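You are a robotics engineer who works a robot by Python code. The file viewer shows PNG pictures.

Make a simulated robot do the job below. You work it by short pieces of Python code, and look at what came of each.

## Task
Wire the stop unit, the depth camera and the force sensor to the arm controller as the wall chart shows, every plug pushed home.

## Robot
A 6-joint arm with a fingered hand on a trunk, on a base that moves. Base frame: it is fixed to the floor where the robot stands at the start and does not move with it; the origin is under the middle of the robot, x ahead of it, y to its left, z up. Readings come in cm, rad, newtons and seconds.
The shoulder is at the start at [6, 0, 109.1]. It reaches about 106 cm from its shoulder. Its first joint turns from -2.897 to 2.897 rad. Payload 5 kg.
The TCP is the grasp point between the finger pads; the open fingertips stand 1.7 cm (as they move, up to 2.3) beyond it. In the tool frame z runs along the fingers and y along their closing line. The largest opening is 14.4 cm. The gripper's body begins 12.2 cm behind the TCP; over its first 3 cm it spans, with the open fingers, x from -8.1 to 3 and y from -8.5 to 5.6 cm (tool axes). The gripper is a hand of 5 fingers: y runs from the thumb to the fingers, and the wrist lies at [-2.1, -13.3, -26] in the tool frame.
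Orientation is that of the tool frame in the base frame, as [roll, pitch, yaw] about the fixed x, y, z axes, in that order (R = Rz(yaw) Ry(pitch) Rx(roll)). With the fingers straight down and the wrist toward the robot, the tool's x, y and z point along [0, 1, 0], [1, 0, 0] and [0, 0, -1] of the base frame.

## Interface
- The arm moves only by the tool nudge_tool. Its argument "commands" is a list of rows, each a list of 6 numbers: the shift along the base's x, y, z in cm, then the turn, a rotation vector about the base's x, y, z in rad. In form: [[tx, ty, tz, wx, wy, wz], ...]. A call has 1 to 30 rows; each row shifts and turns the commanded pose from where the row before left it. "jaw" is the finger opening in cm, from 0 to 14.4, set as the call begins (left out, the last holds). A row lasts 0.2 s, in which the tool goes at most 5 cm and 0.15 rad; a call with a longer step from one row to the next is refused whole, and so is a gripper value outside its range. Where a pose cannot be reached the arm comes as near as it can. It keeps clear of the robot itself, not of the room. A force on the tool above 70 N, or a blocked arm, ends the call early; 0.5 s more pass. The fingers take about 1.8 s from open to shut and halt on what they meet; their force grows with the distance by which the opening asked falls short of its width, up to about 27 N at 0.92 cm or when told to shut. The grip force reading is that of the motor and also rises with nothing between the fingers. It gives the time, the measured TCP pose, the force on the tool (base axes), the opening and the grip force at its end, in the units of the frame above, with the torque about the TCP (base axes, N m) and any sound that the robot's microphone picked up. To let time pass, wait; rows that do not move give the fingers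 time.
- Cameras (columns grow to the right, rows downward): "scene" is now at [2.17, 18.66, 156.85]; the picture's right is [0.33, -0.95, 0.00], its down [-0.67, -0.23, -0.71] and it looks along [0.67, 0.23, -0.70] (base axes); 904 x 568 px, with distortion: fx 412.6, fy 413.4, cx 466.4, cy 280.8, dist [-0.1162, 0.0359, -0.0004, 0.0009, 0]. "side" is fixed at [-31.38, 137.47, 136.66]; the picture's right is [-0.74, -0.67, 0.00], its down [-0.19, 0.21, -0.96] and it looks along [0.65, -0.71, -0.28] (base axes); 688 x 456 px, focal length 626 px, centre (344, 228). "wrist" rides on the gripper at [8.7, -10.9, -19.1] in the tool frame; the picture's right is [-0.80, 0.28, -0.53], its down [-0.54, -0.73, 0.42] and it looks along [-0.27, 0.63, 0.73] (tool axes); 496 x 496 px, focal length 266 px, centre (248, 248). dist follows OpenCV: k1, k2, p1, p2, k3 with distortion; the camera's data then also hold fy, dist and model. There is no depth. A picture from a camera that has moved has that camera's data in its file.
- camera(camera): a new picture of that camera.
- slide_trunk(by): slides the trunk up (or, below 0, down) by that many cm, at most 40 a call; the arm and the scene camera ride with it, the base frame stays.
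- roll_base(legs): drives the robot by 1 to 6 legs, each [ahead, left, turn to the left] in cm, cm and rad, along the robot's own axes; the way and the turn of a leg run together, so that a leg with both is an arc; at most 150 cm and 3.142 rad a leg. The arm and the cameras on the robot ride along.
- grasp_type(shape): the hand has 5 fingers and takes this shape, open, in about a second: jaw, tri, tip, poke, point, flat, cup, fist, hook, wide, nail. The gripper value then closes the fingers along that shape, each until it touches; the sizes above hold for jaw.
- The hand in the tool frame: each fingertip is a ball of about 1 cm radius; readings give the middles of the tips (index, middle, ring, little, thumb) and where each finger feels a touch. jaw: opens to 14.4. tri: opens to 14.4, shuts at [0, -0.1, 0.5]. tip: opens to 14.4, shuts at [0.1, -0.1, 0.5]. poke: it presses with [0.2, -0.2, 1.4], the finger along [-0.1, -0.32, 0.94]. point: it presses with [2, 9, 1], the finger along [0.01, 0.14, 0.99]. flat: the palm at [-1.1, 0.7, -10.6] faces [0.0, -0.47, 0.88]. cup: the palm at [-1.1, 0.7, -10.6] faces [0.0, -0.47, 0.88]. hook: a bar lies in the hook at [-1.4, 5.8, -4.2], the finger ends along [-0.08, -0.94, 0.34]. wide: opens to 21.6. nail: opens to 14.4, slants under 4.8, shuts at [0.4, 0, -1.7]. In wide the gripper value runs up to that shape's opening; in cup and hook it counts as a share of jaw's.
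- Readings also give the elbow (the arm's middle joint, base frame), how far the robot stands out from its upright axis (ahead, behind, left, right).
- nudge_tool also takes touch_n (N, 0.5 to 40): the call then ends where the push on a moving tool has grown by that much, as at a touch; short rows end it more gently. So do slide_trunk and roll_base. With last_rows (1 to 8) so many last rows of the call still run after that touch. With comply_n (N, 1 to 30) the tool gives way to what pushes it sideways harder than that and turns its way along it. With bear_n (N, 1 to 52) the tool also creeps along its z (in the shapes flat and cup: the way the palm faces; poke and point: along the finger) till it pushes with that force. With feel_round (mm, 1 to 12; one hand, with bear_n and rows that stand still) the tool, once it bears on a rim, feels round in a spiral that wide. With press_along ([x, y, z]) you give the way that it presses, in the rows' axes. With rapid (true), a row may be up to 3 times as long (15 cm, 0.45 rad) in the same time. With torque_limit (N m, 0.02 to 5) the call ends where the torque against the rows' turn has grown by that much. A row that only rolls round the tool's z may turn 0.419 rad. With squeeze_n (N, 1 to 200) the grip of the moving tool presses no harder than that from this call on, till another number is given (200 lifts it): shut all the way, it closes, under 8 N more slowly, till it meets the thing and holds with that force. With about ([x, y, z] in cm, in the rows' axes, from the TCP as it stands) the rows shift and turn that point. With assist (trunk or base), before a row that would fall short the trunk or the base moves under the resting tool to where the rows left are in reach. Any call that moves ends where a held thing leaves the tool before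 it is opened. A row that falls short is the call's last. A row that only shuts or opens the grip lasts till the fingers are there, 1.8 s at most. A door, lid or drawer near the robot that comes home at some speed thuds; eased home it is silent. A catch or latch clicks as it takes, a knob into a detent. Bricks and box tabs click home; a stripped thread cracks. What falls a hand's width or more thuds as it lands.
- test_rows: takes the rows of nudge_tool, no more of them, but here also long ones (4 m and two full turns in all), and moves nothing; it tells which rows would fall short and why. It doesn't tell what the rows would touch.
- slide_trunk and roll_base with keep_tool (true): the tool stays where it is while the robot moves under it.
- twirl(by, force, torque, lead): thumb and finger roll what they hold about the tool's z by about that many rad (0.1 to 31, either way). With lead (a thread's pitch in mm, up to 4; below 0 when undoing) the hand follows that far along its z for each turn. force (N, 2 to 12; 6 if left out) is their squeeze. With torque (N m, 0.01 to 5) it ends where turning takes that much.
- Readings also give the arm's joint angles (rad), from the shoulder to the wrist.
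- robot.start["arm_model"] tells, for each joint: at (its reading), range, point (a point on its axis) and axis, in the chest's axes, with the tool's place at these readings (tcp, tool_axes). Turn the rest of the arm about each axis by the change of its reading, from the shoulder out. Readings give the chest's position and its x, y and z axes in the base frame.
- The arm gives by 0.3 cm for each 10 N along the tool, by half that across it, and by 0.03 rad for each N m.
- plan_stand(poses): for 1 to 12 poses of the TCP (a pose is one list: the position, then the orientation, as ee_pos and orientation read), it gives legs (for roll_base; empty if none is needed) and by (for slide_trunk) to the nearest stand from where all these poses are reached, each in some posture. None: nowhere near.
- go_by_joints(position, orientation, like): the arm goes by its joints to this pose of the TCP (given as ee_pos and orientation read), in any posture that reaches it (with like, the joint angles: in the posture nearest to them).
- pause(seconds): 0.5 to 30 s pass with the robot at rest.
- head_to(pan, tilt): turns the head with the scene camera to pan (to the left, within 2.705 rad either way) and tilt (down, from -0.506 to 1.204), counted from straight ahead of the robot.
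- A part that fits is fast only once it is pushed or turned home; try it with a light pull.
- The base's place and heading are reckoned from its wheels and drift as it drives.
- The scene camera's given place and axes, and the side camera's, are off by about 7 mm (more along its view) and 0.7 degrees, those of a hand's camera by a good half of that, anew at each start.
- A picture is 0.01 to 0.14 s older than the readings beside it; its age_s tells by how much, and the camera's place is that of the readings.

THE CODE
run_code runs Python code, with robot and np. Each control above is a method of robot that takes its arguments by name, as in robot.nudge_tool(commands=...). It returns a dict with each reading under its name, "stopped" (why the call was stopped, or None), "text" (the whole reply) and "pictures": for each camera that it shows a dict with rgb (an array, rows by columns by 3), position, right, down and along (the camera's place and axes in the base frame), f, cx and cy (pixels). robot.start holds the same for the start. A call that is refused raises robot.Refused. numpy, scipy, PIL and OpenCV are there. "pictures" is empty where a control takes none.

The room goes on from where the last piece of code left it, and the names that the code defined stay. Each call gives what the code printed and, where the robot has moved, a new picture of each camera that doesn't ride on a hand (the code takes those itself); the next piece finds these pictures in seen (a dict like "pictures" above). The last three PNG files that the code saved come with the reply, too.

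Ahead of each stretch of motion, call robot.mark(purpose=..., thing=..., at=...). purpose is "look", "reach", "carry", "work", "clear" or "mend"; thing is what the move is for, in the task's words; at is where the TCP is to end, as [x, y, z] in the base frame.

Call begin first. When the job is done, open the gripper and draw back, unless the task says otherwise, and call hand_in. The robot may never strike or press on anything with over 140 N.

Request:
begin()

```text
The code runs in /workdir/runs/start0.
t: 0.0
ee_pos: [9.88, 44.51, 109.88]
orientation: [3.14, 0.002, 1.57]
ft_force: [-0.7, 0.6, -0.1]
moment: [0.0, -0.04, -0.03]
gripper_width: 14.38
grasp_force: 0.1
shape: jaw
fingertips: [[0.92, 8.11, 0.5], [-1.55, 8.19, 0.6], [-3.96, 8.31, -0.02], [-6.11, 7.96, -2.58], [0.01, -8.33, 0.33]]
joint angles: [-1.791, -0.026, 0.0, 1.902, -1.173, 1.751, 1.388]
elbow: [5.22, 2.66, 144.65]
trunk travel left (down, up): [-50.0, 9.0]
robot x, y, heading: [-0.11, 0.33, 0.003]
stands out: [31.9, 31.9, 55.1, 31.9]
chest position: [0.06, 0.15, 109.13]
chest axes: [[1.0, 0.0, 0.0005], [0.0, 1.0, -0.0015], [-0.0005, 0.0015, 1.0]]
head pan, tilt: [0.332, 0.782]
at 0 s; pictures: scene, side
```

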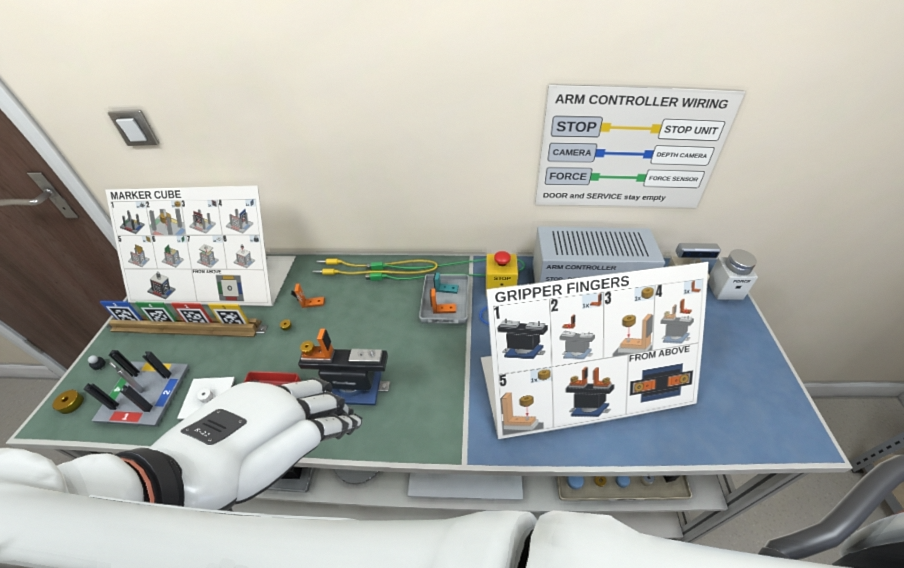

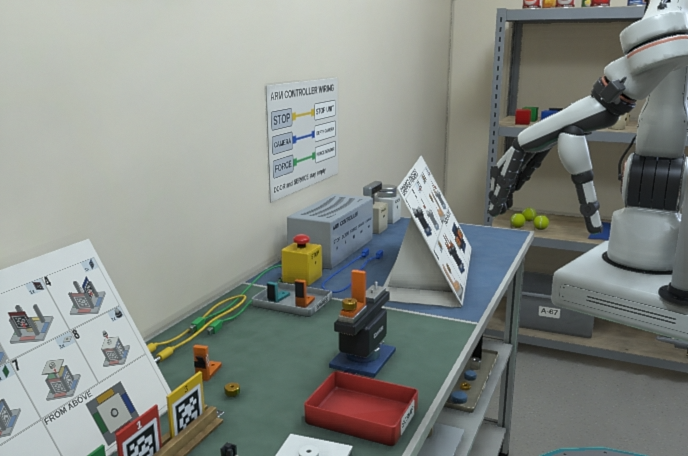

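```python
from PIL import Image
import cv2, json
print(robot.start.keys())
for k,v in robot.start.items():
    if k not in('pictures',): print(k, v)
for c,p in robot.start['pictures'].items():
    print(c,{k:(v if k!='rgb' else v.shape) for k,v in p.items()})
def crop(p,box,s,name):
    rgb=p['rgb'] if isinstance(p,dict) else p
    im=Image.fromarray(rgb).crop(box)
    im=im.resize((int(im.width*s),int(im.height*s)),Image.LANCZOS); im.save(name)
P0=robot.start['pictures']
crop(P0['scene'],(440,180,800,460),3.5,'a.png')
crop(P0['side'],(120,130,500,400),3.5,'b.png')
crop(P0['scene'],(280,220,560,360),4,'c.png')
```

```text
dict_keys(['stopped', 'text', 't', 'ee_pos', 'orientation', 'ft_force', 'moment', 'gripper_width', 'grasp_force', 'shape', 'fingertips', 'joint angles', 'elbow', 'trunk travel left (down, up)', 'robot x, y, heading', 'stands out', 'chest position', 'chest axes', 'head pan, tilt', 'pictures', 'arm_model'])
stopped None
text t: 0.0
ee_pos: [9.88, 44.51, 109.88]
orientation: [3.14, 0.002, 1.57]
ft_force: [-0.7, 0.6, -0.1]
moment: [0.0, -0.04, -0.03]
gripper_width: 14.38
grasp_force: 0.1
shape: jaw
fingertips: [[0.92, 8.11, 0.5], [-1.55, 8.19, 0.6], [-3.96, 8.31, -0.02], [-6.11, 7.96, -2.58], [0.01, -8.33, 0.33]]
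joint angles: [-1.791, -0.026, 0.0, 1.902, -1.173, 1.751, 1.388]
elbow: [5.22, 2.66, 144.65]
trunk travel left (down, up): [-50.0, 9.0]
robot x, y, heading: [-0.11, 0.33, 0.003]
stands out: [31.9, 31.9, 55.1, 31.9]
chest position: [0.06, 0.15, 109.13]
chest axes: [[1.0, 0.0, 0.0005], [0.0, 1.0, -0.0015], [-0.0005, 0.0015, 1.0]]
head pan, tilt: [0.332, 0.782]
t 0.0
ee_pos [9.88, 44.51, 109.88]
orientation [3.14, 0.002, 1.57]
ft_force [-0.7, 0.6, -0.1]
moment [0.0, -0.04, -0.03]
gripper_width 14.38
grasp_force 0.1
shape jaw
fingertips [[0.92, 8.11, 0.5], [-1.55, 8.19, 0.6], [-3.96, 8.31, -0.02], [-6.11, 7.96, -2.58], [0.01, -8.33, 0.33]]
joint angles [-1.791, -0.026, 0.0, 1.902, -1.173, 1.751, 1.388]
elbow [5.22, 2.66, 144.65]
trunk travel left (down, up) [-50.0, 9.0]
robot x, y, heading [-0.11, 0.33, 0.003]
stands out [31.9, 31.9, 55.1, 31.9]
chest position [0.06, 0.15, 109.13]
chest axes [[1.0, 0.0, 0.0005], [0.0, 1.0, -0.0015], [-0.0005, 0.0015, 1.0]]
head pan, tilt [0.332, 0.782]
arm_model {'at': [-1.79036, -0.02583, 0.0, 1.90206, -1.17304, 1.75126, 1.38771], 'range': [[-2.86234, 2.86234], [-1.46608, 2.05949], [0.0, 0.0], [0.03491, 2.56563], [-2.86234, 2.86234], [-2.86234, 2.86234], [-3.00197, 3.00197]], 'point': [[6.04, -0.13, -17.14], [6.05, -0.16, 0.02], [6.12, -0.44, 10.63], [5.42, 2.72, 35.49], [2.43, 16.09, 35.29], [-3.37, 42.07, 26.94], [0.84, 42.08, 21.35]], 'axis': [[-0.0005, 0.0015, -1.0], [-0.976, -0.2178, 0.0002], [0.0, 0.0, 0.0], [-0.976, -0.2178, 0.0002], [-0.2079, 0.9312, -0.2993], [-0.3795, 0.1595, -0.9114], [0.6014, 0.0015, -0.799]], 'slides': [False, False, False, False, False, False, False], 'tcp': [9.95, 44.25, 0.92], 'tool_axes': [[0.0001, 1.0, 0.0019], [1.0, -0.0001, -0.0005], [-0.0005, 0.0019, -1.0]]}
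scene {'position': array([  2.17,  18.66, 156.85]), 'right': array([ 0.3258, -0.9454,  0.0015]), 'down': array([-0.6656, -0.2305, -0.7098]), 'along': array([ 0.6714,  0.2303, -0.7044]), 'f': 412.6, 'cx': 466.4, 'cy': 280.8, 'fy': 413.4, 'dist': array([-0.1162,  0.0359, -0.0004,  0.0009,  0.    ]), 'model': 'radial', 'age_s': 0.027, 'rgb': (568, 904, 3)}
wrist {'position': array([ -0.97,  53.29, 128.99]), 'right': array([ 0.2834, -0.7956,  0.5354]), 'down': array([-0.7258, -0.5428, -0.4225]), 'along': array([ 0.6268, -0.2689, -0.7313]), 'f': 266.3, 'cx': 248.0, 'cy': 248.0, 'age_s': 0.039, 'rgb': (496, 496, 3)}
side {'position': array([-31.38, 137.47, 136.66]), 'right': array([-0.7407, -0.6718,  0.    ]), 'down': array([-0.188 ,  0.2072, -0.9601]), 'along': array([ 0.645 , -0.7111, -0.2798]), 'f': 626.4, 'cx': 344.0, 'cy': 228.0, 'age_s': 0.036, 'rgb': (456, 688, 3)}
at 0 s; pictures: a.png, b.png, c.png
```

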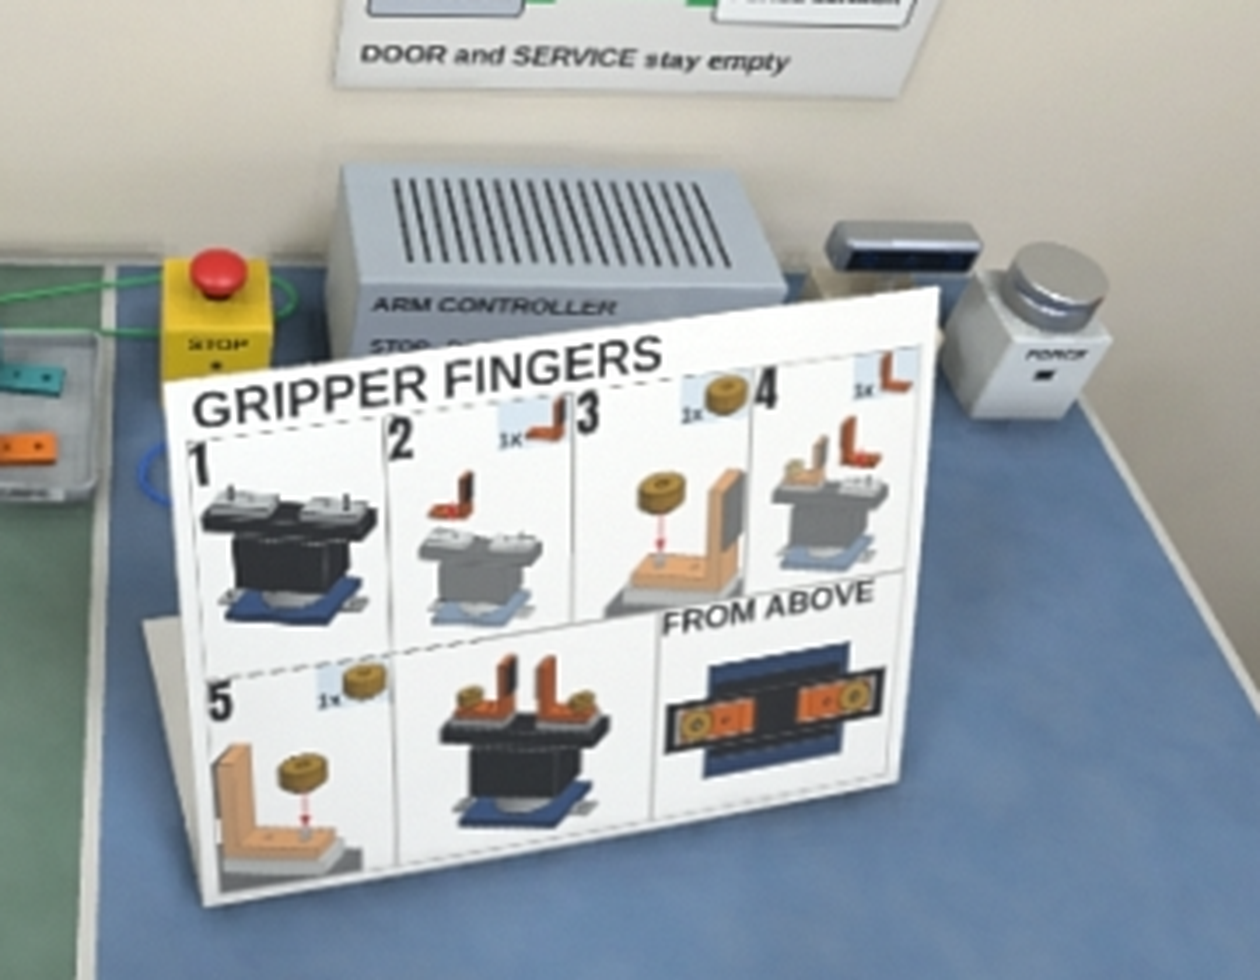

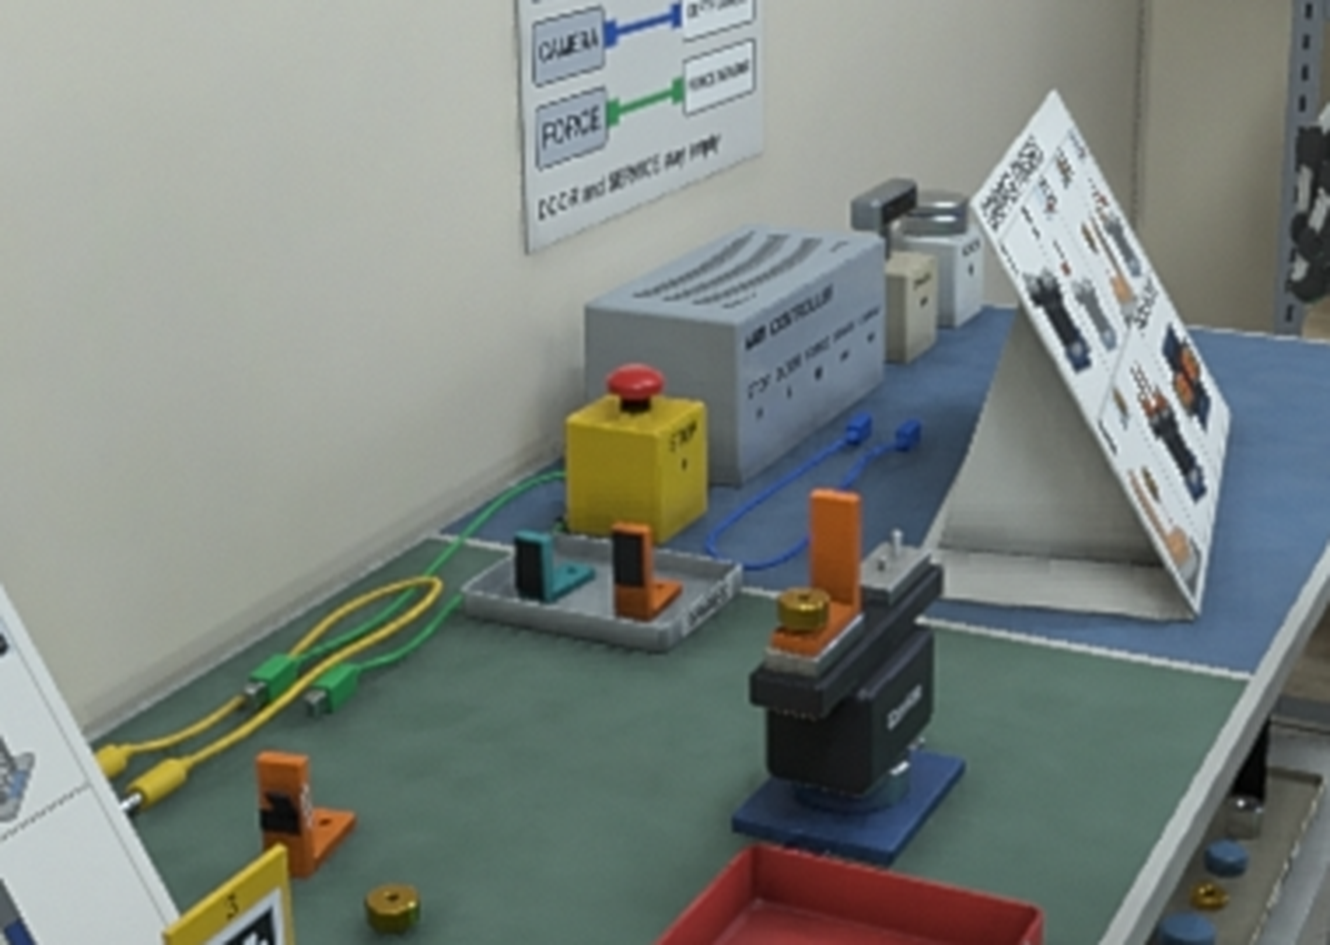

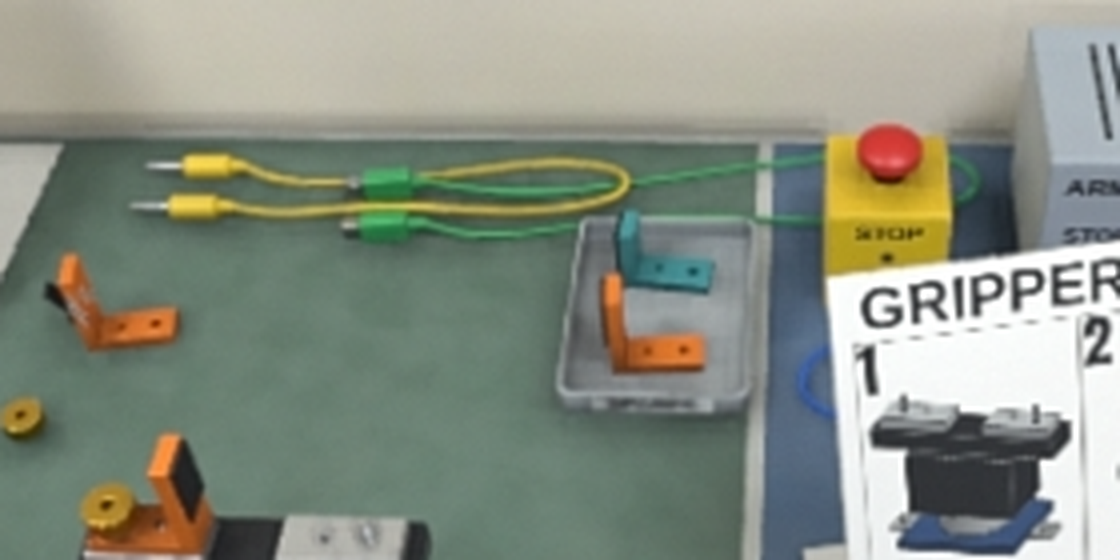

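```python
np.set_printoptions(precision=2,suppress=True,linewidth=150)
def ray(p,u,v):
    f=p['f']; fy=p.get('fy',f)
    if 'dist' in p:
        K=np.array([[f,0,p['cx']],[0,fy,p['cy']],[0,0,1]])
        x,y=cv2.undistortPointsIter(np.array([[[u,v]]],float),K,np.array(p['dist']),None,None,(3,50,1e-9))[0,0]
    else:
        x=(u-p['cx'])/f; y=(v-p['cy'])/fy
    d=x*np.array(p['right'])+y*np.array(p['down'])+np.array(p['along'])
    return np.array(p['position'],float), d/np.linalg.norm(d)
def proj(p,X):
    X=np.atleast_2d(np.array(X,float))-p['position']
    x=X@p['right']; y=X@p['down']; z=X@p['along']
    x=x/z;y=y/z
    if 'dist' in p:
        k1,k2,p1,p2,k3=p['dist']; r2=x*x+y*y; g=1+k1*r2+k2*r2*r2+k3*r2**3
        x,y=x*g+2*p1*x*y+p2*(r2+2*x*x), y*g+p1*(r2+2*y*y)+2*p2*x*y
    return np.squeeze(np.stack([p['cx']+p['f']*x,p['cy']+p.get('fy',p['f'])*y],-1))
def tri(*obs):
    A=np.zeros((3,3));b=np.zeros(3);R=[]
    for p,u,v in obs:
        o,d=ray(p,u,v); M=np.eye(3)-np.outer(d,d); A+=M;b+=M@o;R.append((o,M))
    X=np.linalg.solve(A,b)
    return X,[round(float(np.linalg.norm(M@(X-o))),2) for o,M in R]
def onz(p,u,v,z):
    o,d=ray(p,u,v); return o+d*(z-o[2])/d[2]
S=P0['scene'];D=P0['side']
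def A(u,v): return (S,440+u/3.5-.5,180+v/3.5-.5)
def B(u,v): return (D,120+u/3.5-.5,130+v/3.5-.5)
def C(u,v): return (S,280+u/4-.5,220+v/4-.5)
pts={'button':(A(219,268),B(636,378)),
'stop hole':(A(216,366),B(685,464)),
'force hole':(A(1045,375),B(971,269)),
'ctl TFL':(A(360,287),B(738,324)),
'ctl TBL':(A(342,165),B(586,304)),
'ctl TFR':(A(785,287),B(884,238)),
'card TL':(A(165,382),B(970,203)),
'card TR':(A(937,286),B(1056,90)),
'card BL':(A(205,905),B(1199,615)),
'card BR':(A(898,781),B(1231,411)),
'card foot':(A(143,620),B(905,600)),
'green1':(C(387,183),B(273,674)),
'green2':(C(383,226),B(335,689)),
'yel2':(C(195,206),B(160,780)),
'nut':(C(22,414),B(393,898)),
'mat front':((S,465,464),B(1250,678)),
'mat back':(C(765,143),B(440,537)),
}
for k,o in pts.items(): print(k,*tri(*o))
Image.fromarray(P0['wrist']['rgb']).resize((992,992),Image.LANCZOS).save('a.png')
```

```text
button [75.9  34.86 90.98] [0.09, 0.09]
stop hole [72.32 33.7  85.13] [0.05, 0.05]
force hole [ 91.22 -24.01  85.22] [0.1, 0.1]
ctl TFL [75.12 25.06 92.96] [0.21, 0.21]
ctl TBL [87.45 28.89 93.09] [0.1, 0.1]
ctl TFR [84.24 -2.47 93.22] [0.05, 0.05]
card TL [ 49.36  31.24 106.92] [0.2, 0.2]
card TR [ 69.45  -5.98 107.08] [0.12, 0.12]
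card BL [36.13 23.86 80.98] [0.06, 0.06]
card BR [ 56.08 -13.29  81.27] [0.15, 0.15]
card foot [53.22 32.83 80.16] [0.31, 0.31]
green1 [72.29 68.79 80.92] [0.09, 0.09]
green2 [68.54 67.14 80.64] [0.01, 0.01]
yel2 [66.2  80.46 80.56] [0.05, 0.05]
nut [46.39 80.13 81.07] [0.01, 0.01]
mat front [29.68 28.31 80.12] [0.02, 0.02]
mat back [85.19 45.84 79.97] [0.23, 0.23]
at 0 s; pictures: a.png
```

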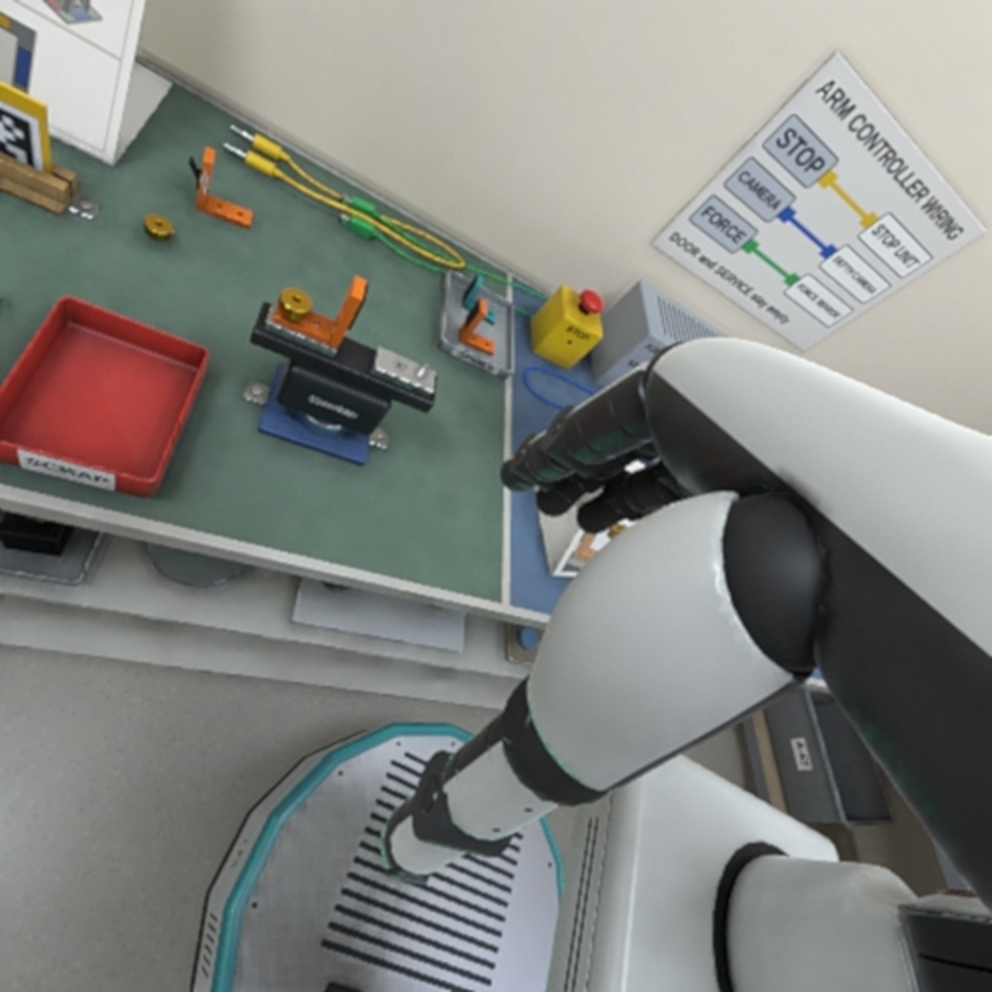

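```python
from scipy.spatial.transform import Rotation as Rot
TH=0.313
def Rz(a): return Rot.from_rotvec([0,0,a]).as_matrix()
RT=Rz(TH)
def toT(X): return np.array(X,float)@RT
def toB(X): return np.array(X,float)@RT.T
for k,o in pts.items(): print(k,toT(tri(*o)[0]))
for k,o in {'blue1':B(860,430),'blue2':B(908,435),'bloop':B(710,550)}.items(): print(k,toT(onz(*o,80.6)))
def onu(p,u,v,U):
    o,d=ray(p,u,v); o=toT(o);d=toT(d); return o+d*(U-o[0])/d[0]
for o in [B(759,413),B(789,392),B(819,373),B(845,356),B(871,338),B(925,302)]: print(onu(*o,79.3))
for k,o in {'y1tip':C(147,167),'y1f':C(184,166),'y1r':C(230,166),'y2tip':C(133,206),'y2f':C(171,206),'y2r':C(220,206),'g1tip':C(347,183),'g1f':C(362,183),'g1r':C(411,182),'g2tip':C(342,228),'g2f':C(359,226),'g2r':C(408,225),'yloop':C(628,185),'gloop':C(977,183)}.items(): print(k,toT(onz(*o,80.7)))
for k,o in {'FR':(S,851,470),'FL':(S,6,443),'BR':(S,745,290),'wall':C(500,135),'trayFL':C(558,400),'trayFR':C(752,402),'trayBL':C(583,218),'trayBR':C(755,220)}.items(): print(k,toT(onz(*o,80 if 'tray' not in k else 82)))
crop(P0['scene'],(640,380,904,568),4,'a.png')
crop(P0['side'],(440,0,688,456),2.5,'b.png')
crop(P0['wrist'],(100,50,320,210),5,'c.png')
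```

```text
button [82.95  9.79 90.98]
stop hole [79.18  9.8  85.13]
force hole [ 79.4  -50.93  85.22]
ctl TFL [79.19  0.72 92.96]
ctl TBL [92.09  0.56 93.09]
ctl TFR [ 79.39 -28.29  93.22]
card TL [ 56.58  14.53 106.92]
card TR [ 64.24 -27.08 107.08]
card BL [41.72 11.57 80.98]
card BR [ 49.26 -29.91  81.27]
card foot [60.75 14.85 80.16]
green1 [89.96 43.19 80.92]
green2 [85.89 42.77 80.64]
yel2 [87.76 56.17 80.56]
nut [68.81 61.95 81.07]
mat front [36.96 17.8  80.12]
mat back [95.16 17.38 79.97]
blue1 [ 76.   -14.96  80.6 ]
blue2 [ 72.01 -15.37  80.6 ]
bloop [75.47 13.52 80.6 ]
[79.3  -2.79 85.21]
[79.3  -8.33 85.29]
[ 79.3  -14.21  85.2 ]
[ 79.3  -19.61  85.16]
[ 79.3  -25.29  85.21]
[ 79.3  -38.17  85.2 ]
y1tip [91.41 60.56 80.7 ]
y1f [91.56 57.92 80.7 ]
y1r [91.61 54.63 80.7 ]
y2tip [87.46 60.42 80.7 ]
y2f [87.5  57.75 80.7 ]
y2r [87.57 54.33 80.7 ]
g1tip [90.01 46.01 80.7 ]
g1f [90.03 44.96 80.7 ]
g1r [90.19 41.59 80.7 ]
g2tip [85.6  45.49 80.7 ]
g2f [85.81 44.38 80.7 ]
g2r [85.98 41.09 80.7 ]
yloop [90.17 26.67 80.7 ]
gloop [90.86  2.89 80.7 ]
FR [ 34.99 -56.62  80.  ]
FL [ 36.59 111.15  80.  ]
BR [ 83.21 -57.27  80.  ]
wall [95.98 36.25 80.  ]
trayFL [70.06 29.34 82.  ]
trayFR [70.16 17.9  82.  ]
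trayBL [85.53 29.24 82.  ]
trayBR [85.57 17.96 82.  ]
at 0 s; pictures: a.png, b.png, c.png
```

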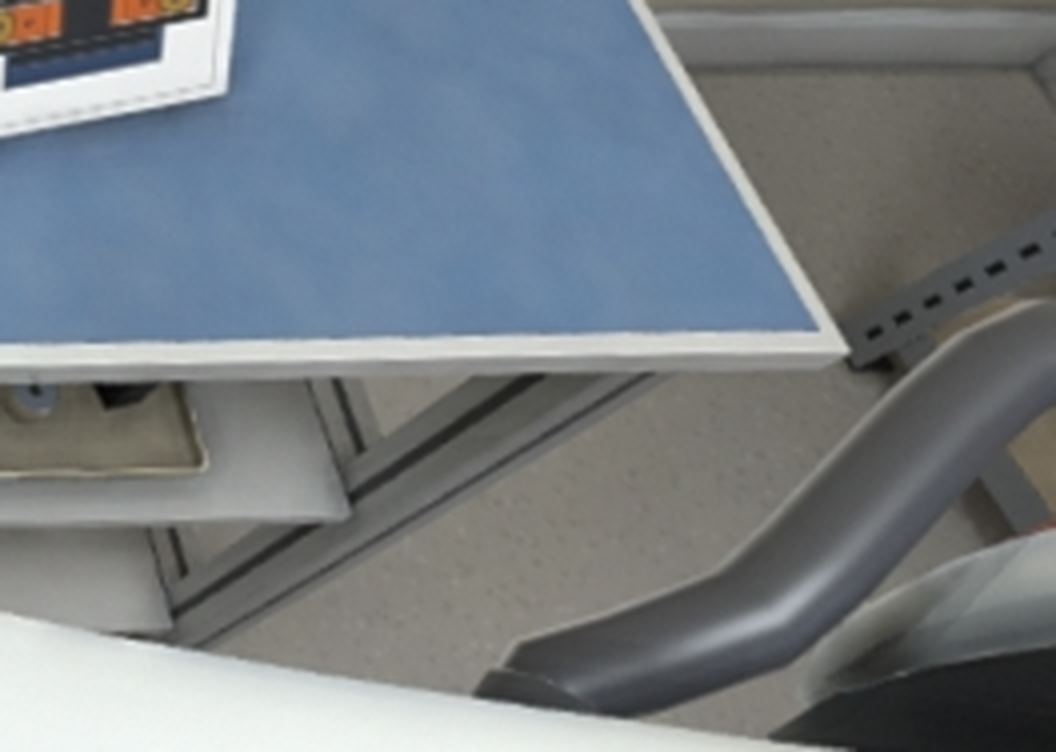

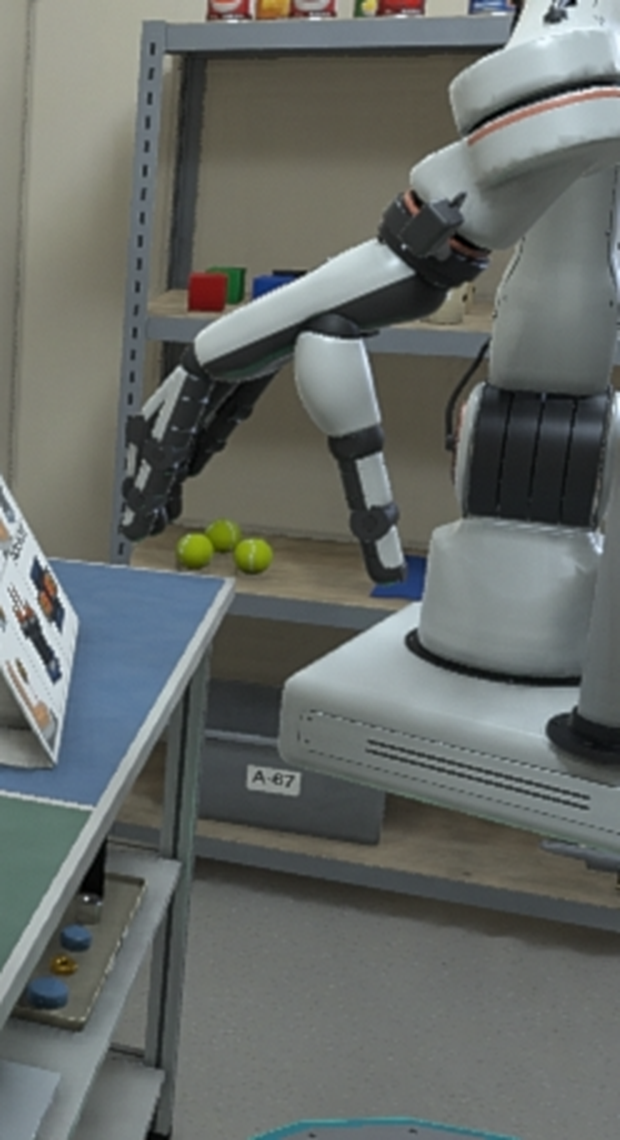

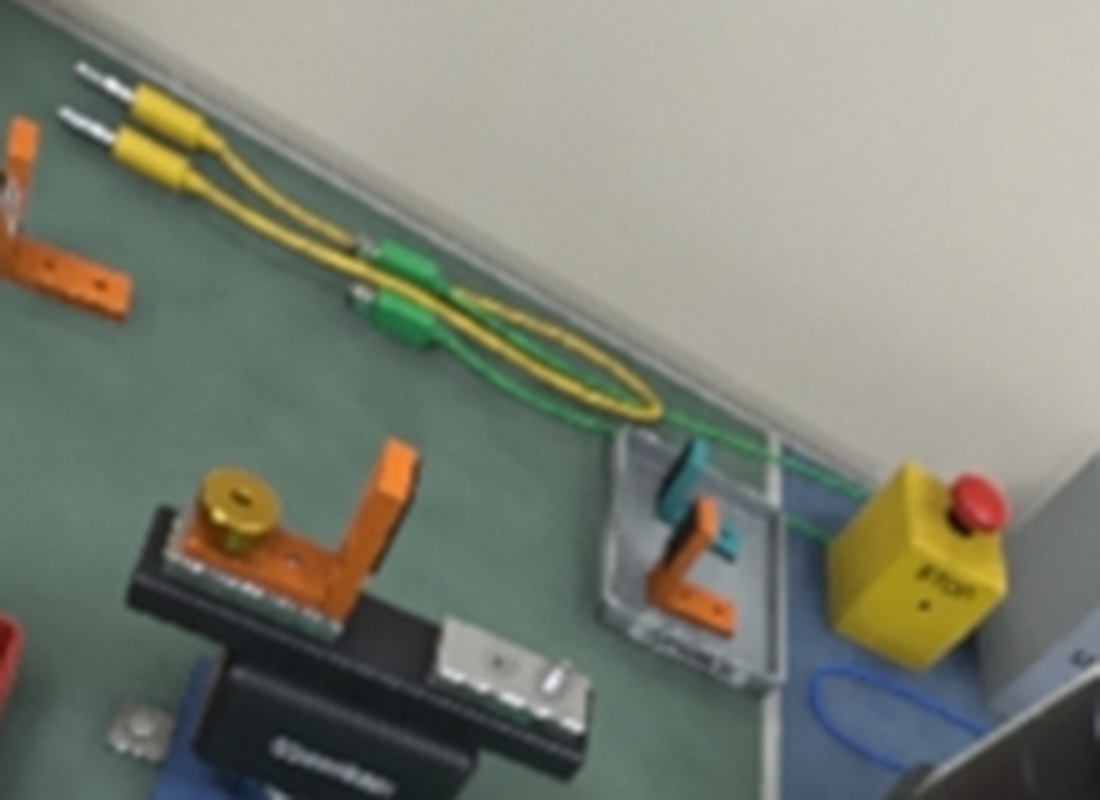

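```python
from scipy.optimize import least_squares
AM=robot.start['arm_model']
at=np.array(AM['at']);PT=np.array(AM['point']);AX=np.array(AM['axis']);RG=np.array(AM['range'])
T0=np.array(AM['tcp']);R0=np.array(AM['tool_axes']).T
def fk(q):
    R=np.eye(3);t=np.zeros(3);P=[]
    for i in range(7):
        P.append(R@PT[i]+t)
        if i==2: continue
        a=AX[i]/np.linalg.norm(AX[i]); Ri=Rot.from_rotvec(a*(q[i]-at[i])).as_matrix()
        t=R@(PT[i]-Ri@PT[i])+t; R=R@Ri
    return R@T0+t,R@R0,np.array(P)
def ik(p,R,q0):
    idx=[0,1,3,4,5,6]
    def f(x):
        q=np.zeros(7);q[idx]=x;a,b,_=fk(q)
        return np.r_[(a-p)/30,Rot.from_matrix(b@R.T).as_rotvec()]
    r=least_squares(f,np.array(q0)[idx],method='lm');q=np.zeros(7);q[idx]=r.x
    return q,np.linalg.norm(r.fun)
# orientation in bench frame: yaw = direction of tool x (0 = towards wall), tilt = fingers lean towards +x, roll about tool x
def ori(yaw,tilt=0,roll=0):
    R=np.array([[1,0,0],[0,-1,0],[0,0,-1.]])
    return Rz(yaw)@Rot.from_rotvec([np.radians(roll),0,0]).as_matrix()@R@Rot.from_rotvec([0,np.radians(tilt),0]).as_matrix()
print(ori(0,15),ori(np.pi/2,0,10))
cTL=np.array([56.6,14.5,107]);cTR=np.array([64.2,-27.1,107])
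def segd(a,b,c,d):
    s=np.linspace(0,1,60)[:,None];A_=a+s*(b-a);C_=c+s*(d-c)
    return np.min(np.linalg.norm(A_[:,None]-C_[None],axis=2))
def chk(name,p,R,ch,q0):
    q,e=ik(np.array(p)-ch,R,q0);P=fk(q)[2]+ch
    print(name,q,round(e,3),'wrist',P[5],'card',round(segd(P[4],P[5],cTL,cTR),1), 'LIM' if np.any((q<RG[:,0]-1e-3)|(q>RG[:,1]+1e-3)) else '')
    return q
def path(name,p0,Ra,p1,Rb,ch,q0,n=10):
    rv=Rot.from_matrix(Rb@Ra.T).as_rotvec();q=q0
    for s in np.linspace(0,1,n+1)[1:-1]:
        q,e=ik(np.array(p0)*(1-s)+np.array(p1)*s-ch,Rot.from_rotvec(rv*s).as_matrix()@Ra,q)
    return chk(name,p1,Rb,ch,q)
for cz in (109,118):
    ch=np.array([2,27,cz]);print(ch)
    q=path('y2',T0+ch,R0,[87.5,56,79.5],ori(np.pi/2),ch,at)
    q=path('up',[87.5,56,79.5],ori(np.pi/2),[75,45,98],ori(np.pi/4),ch,q)
    q=path('stop',[75,45,98],ori(np.pi/4),[77,10,84],ori(0),ch,q)
    q=chk('stopc',[77,-3,84],ori(0),ch,q)
    ch=np.array([2,0,cz])
    q=chk('force',[77,-14,84],ori(0),ch,q)
    q=chk('cam',[77,-25,84],ori(0),ch,q)
    q=chk('dcam',[77,-38,84],ori(0),ch,q)
    q=path('blue',[77,-14,84],ori(0),[72,-15,79.5],ori(-np.pi/2),ch,q)
    q=chk('blue r',[72,-15,79.5],ori(-np.pi/2,0,20),ch,q)
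    q=chk('blue r',[76,-15,79.5],ori(-np.pi/2,0,20),ch,q)
```

```text
[[ 0.97  0.    0.26]
 [ 0.   -1.    0.  ]
 [ 0.26  0.   -0.97]] [[ 0.    0.98 -0.17]
 [ 1.   -0.    0.  ]
 [ 0.   -0.17 -0.98]]
[  2  27 109]
y2 [-0.39  1.11  0.    0.95 -0.63  0.6   0.58] 0.0 wrist [ 74.17  53.87 105.52] card 32.6 
up [-0.44  0.58  0.    1.4  -1.05  1.23  1.22] 0.0 wrist [ 64.07  52.92 124.02] card 40.2 
stop [ 0.05  0.89  0.    1.23 -1.1   1.31  1.52] 0.0 wrist [ 74.87  23.33 110.02] card 15.4 
stopc [ 0.24  0.95  0.    1.13 -1.08  1.21  1.38] 0.0 wrist [ 74.87  10.33 110.02] card 11.5 
force [ 0.01  0.89  0.    1.24 -1.1   1.34  1.55] 0.0 wrist [ 74.87  -0.67 110.02] card 10.7 
cam [ 0.17  0.92  0.    1.19 -1.1   1.24  1.45] 0.0 wrist [ 74.87 -11.67 110.02] card 9.6 
dcam [ 0.35  1.03  0.    0.98 -1.06  1.19  1.25] 0.0 wrist [ 74.87 -24.67 110.02] card 7.9 
blue [ 0.16  1.5   0.    0.21 -1.35  2.8   1.72] 0.04 wrist [ 83.78 -12.56 105.88] card 2.0 
blue r [ 0.19  1.9   0.   -0.56 -1.64  3.14  1.36] 0.094 wrist [ 78.05 -13.32 107.32] card 3.7 LIM
blue r [ 0.18  1.82  0.   -0.45  4.39 -2.88  7.4 ] 0.0 wrist [ 79.63 -12.87 108.51] card 2.3 LIM
[  2  27 118]
y2 [-0.39  1.27  0.    0.88 -0.69  0.51  0.7 ] 0.0 wrist [ 74.17  53.87 105.52] card 33.7 
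up [-0.44  0.68  0.    1.47 -1.08  1.07  1.41] 0.0 wrist [ 64.06  52.92 124.02] card 41.5 
stop [ 0.05  1.04  0.    1.21 -1.11  1.2   1.66] 0.0 wrist [ 74.87  23.33 110.02] card 16.6 
stopc [ 0.24  1.09  0.    1.1  -1.11  1.11  1.51] 0.0 wrist [ 74.87  10.33 110.02] card 13.0 
force [ 0.01  1.03  0.    1.21 -1.11  1.23  1.68] 0.0 wrist [ 74.87  -0.67 110.02] card 12.0 
cam [ 0.17  1.06  0.    1.16 -1.11  1.14  1.58] 0.0 wrist [ 74.87 -11.67 110.02] card 10.7 
dcam [ 0.35  1.17  0.    0.95 -1.08  1.1   1.37] 0.0 wrist [ 74.87 -24.67 110.02] card 8.8 
blue [ 0.16  1.61  0.    0.21 -1.07  2.48  2.  ] 0.061 wrist [ 82.94 -12.42 106.23] card 4.8 
blue r [ 0.19  2.08  0.   -0.68 -1.28  2.78  1.72] 0.0 wrist [ 75.63 -12.87 108.51] card 1.1 LIM
blue r [ 0.18  1.92  0.   -0.4  -1.02  2.48  1.99] 0.0 wrist [ 79.63 -12.87 108.51] card 0.5 LIM
at 0 s; pictures: none, as the robot has not moved
```

```python
def show(r,keys=('t','stopped','ee_pos','orientation','ft_force','moment','gripper_width','grasp_force','fingertips','joint angles')):
    print(r['text'])
y2B=toB([87.5,56,80.7])
robot.mark(purpose='reach',thing='yellow stop lead plug',at=y2B.round(1).tolist())
r=robot.grasp_type(shape='nail');show(r)
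w=robot.camera(camera='wrist')['pictures']['wrist'];d=robot.camera(camera='side')['pictures']['side']
crop(d,(460,40,688,270),4,'a.png');crop(w,(0,0,496,496),2,'b.png')
```

```text
t: 0.9
ee_pos: [9.85, 44.69, 109.87]
orientation: [3.139, 0.002, 1.568]
ft_force: [0.6, -0.7, 1.1]
moment: [-0.01, -0.01, -0.01]
gripper_width: 13.97
grasp_force: 0.0
shape: nail
fingertips: [[0.06, 7.63, 0.57], [-1.32, -0.51, -6.19], [-3.65, -0.95, -7.52], [-5.24, -1.32, -8.06], [0.01, -8.33, 0.33]]
joint angles: [-1.791, -0.024, 0.0, 1.899, -1.175, 1.756, 1.386]
elbow: [4.99, 3.17, 144.92]
trunk travel left (down, up): [-50.0, 9.0]
robot x, y, heading: [-0.11, 0.33, 0.003]
stands out: [31.9, 31.9, 55.1, 31.9]
chest position: [0.05, 0.15, 109.13]
chest axes: [[1.0, 0.0, 0.0005], [0.0, 1.0, -0.0015], [-0.0005, 0.0015, 1.0]]
head pan, tilt: [0.332, 0.782]
at 1 s; pictures: scene, side, a.png, b.png
```

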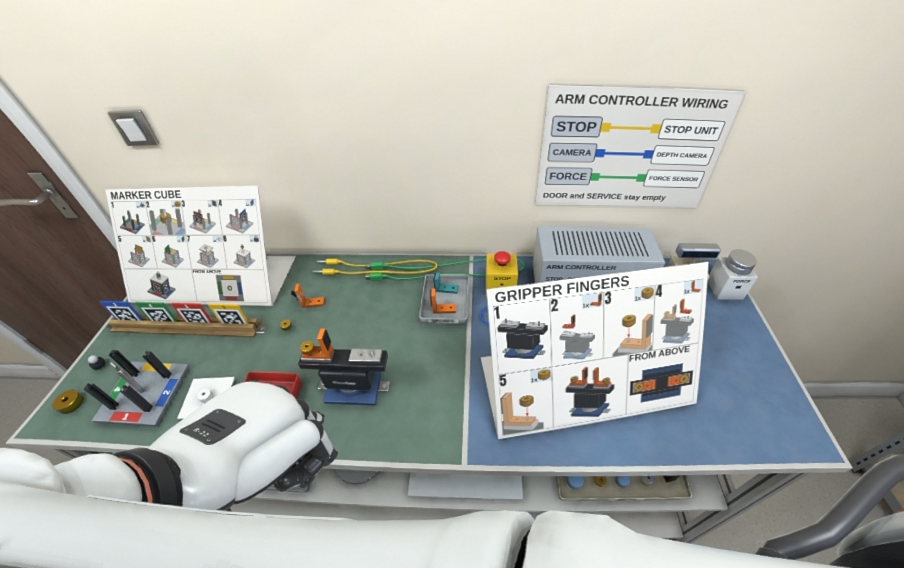

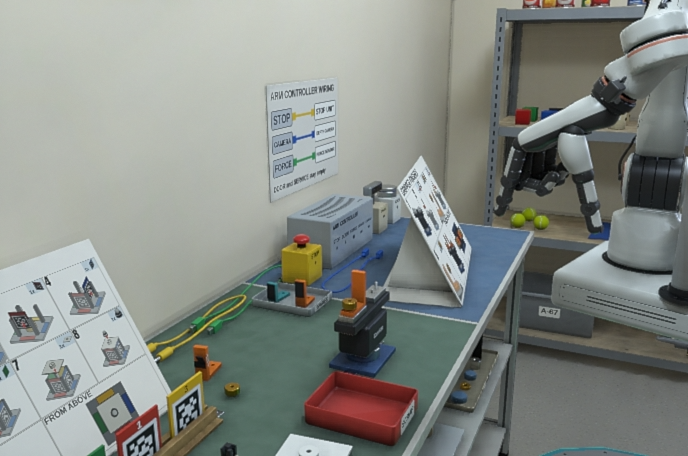

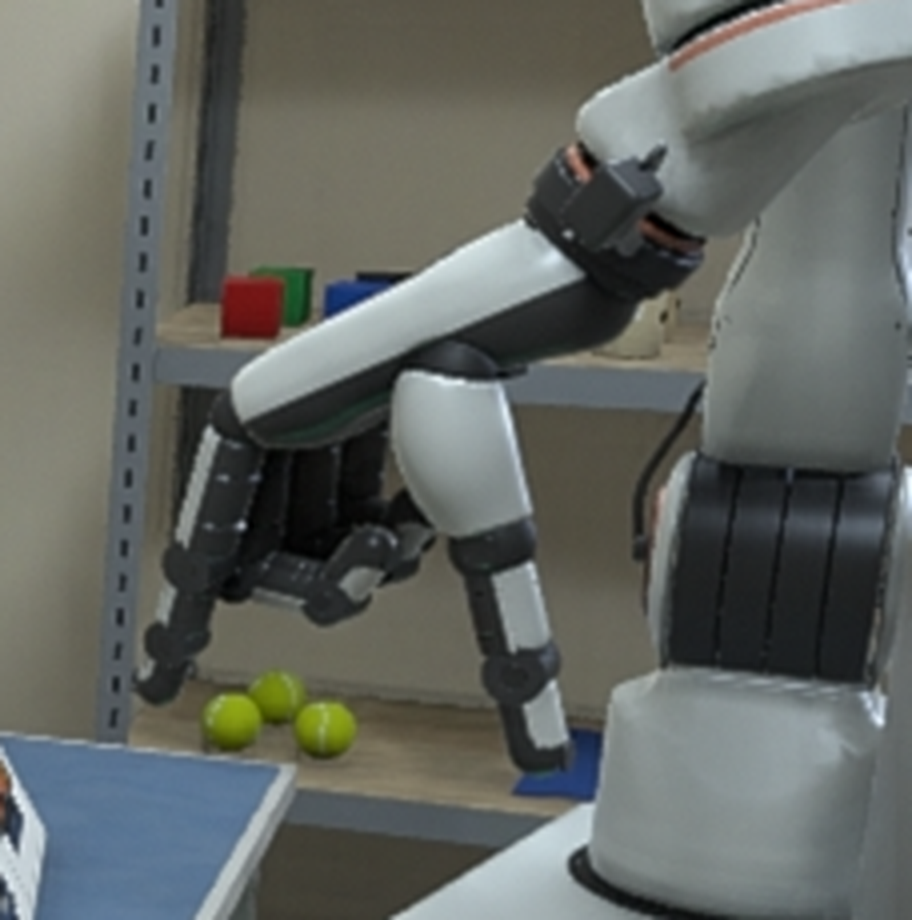

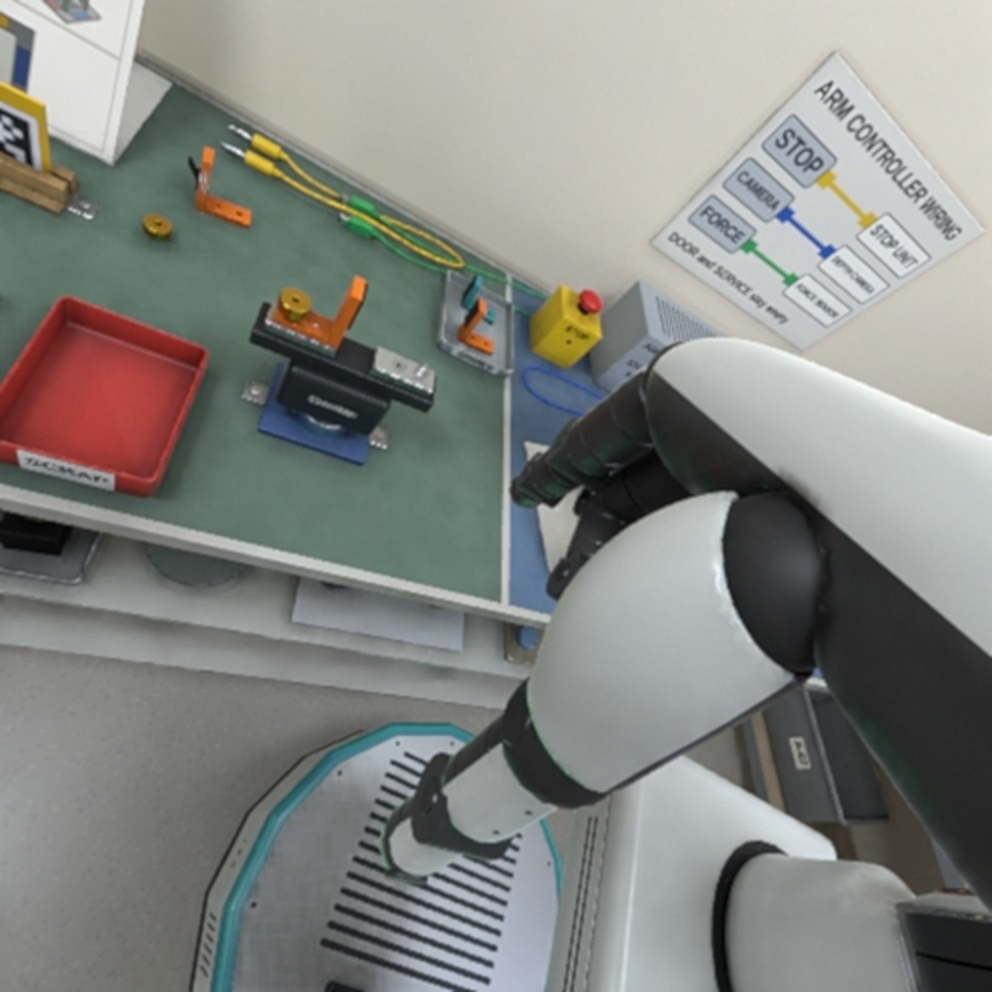

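```python
robot.mark(purpose='reach',thing='yellow stop lead plug',at=y2B.round(1).tolist())
d=toB([2.0,28,0])[:2]-np.array([-0.11,0.33])
r=robot.roll_base(legs=[[float(d[0]),float(d[1]),0]]);print(r['stopped'],r['robot x, y, heading'])
r=robot.slide_trunk(by=8.5);show(r)
```

```text
None [-6.69, 26.92, -0.003]
t: 4.5
ee_pos: [3.56, 71.35, 118.31]
orientation: [3.141, 0.002, 1.564]
ft_force: [-0.1, 0.5, 0.6]
moment: [-0.02, 0.0, 0.03]
gripper_width: 13.97
grasp_force: 0.1
shape: nail
fingertips: [[0.06, 7.63, 0.57], [-1.32, -0.53, -6.54], [-3.49, -1.02, -7.92], [-5.2, -1.21, -8.66], [0.01, -8.33, 0.33]]
joint angles: [-1.791, -0.026, 0.0, 1.902, -1.173, 1.752, 1.388]
elbow: [-1.07, 29.86, 153.16]
trunk travel left (down, up): [-58.5, 0.5]
robot x, y, heading: [-6.7, 26.93, -0.003]
stands out: [31.9, 31.9, 55.1, 31.9]
chest position: [-6.76, 27.04, 117.66]
chest axes: [[1.0, -0.0071, 0.0005], [0.0071, 1.0, -0.0015], [-0.0005, 0.0015, 1.0]]
head pan, tilt: [0.332, 0.782]
at 4 s; pictures: scene, side
```

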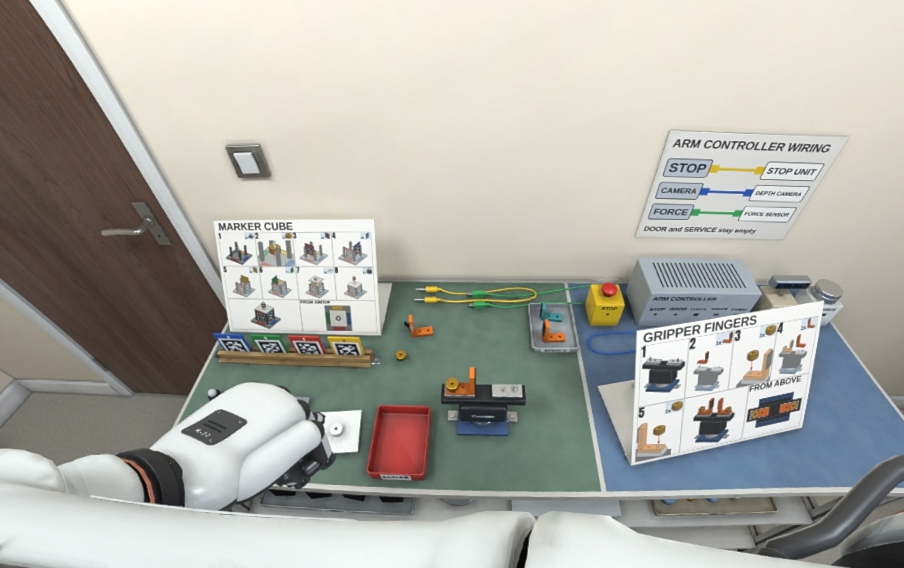

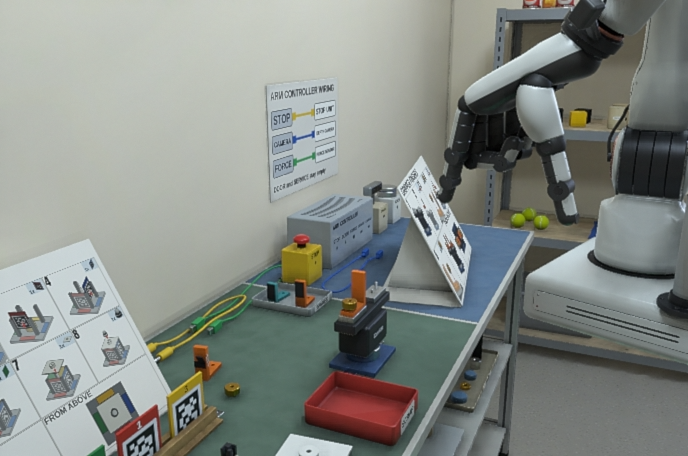

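```python
def snap(c,n=1):
    ps=[robot.camera(camera=c)['pictures'][c] for _ in range(n)]
    p=dict(ps[-1]); p['rgb']=np.mean([q['rgb'].astype(float) for q in ps],0).round().astype(np.uint8); return p
S1=snap('scene',4);W1=snap('wrist',2);D1=snap('side',4)
crop(S1,(580,250,850,365),5.5,'a.png')
crop(S1,(400,270,600,360),7,'b.png')
crop(D1,(270,175,420,295),9,'c.png')
print(S1['position'],S1['along'])
```

```text
[ -4.23  45.54 165.38] [ 0.67  0.23 -0.7 ]
at 4 s; pictures: a.png, b.png, c.png
```

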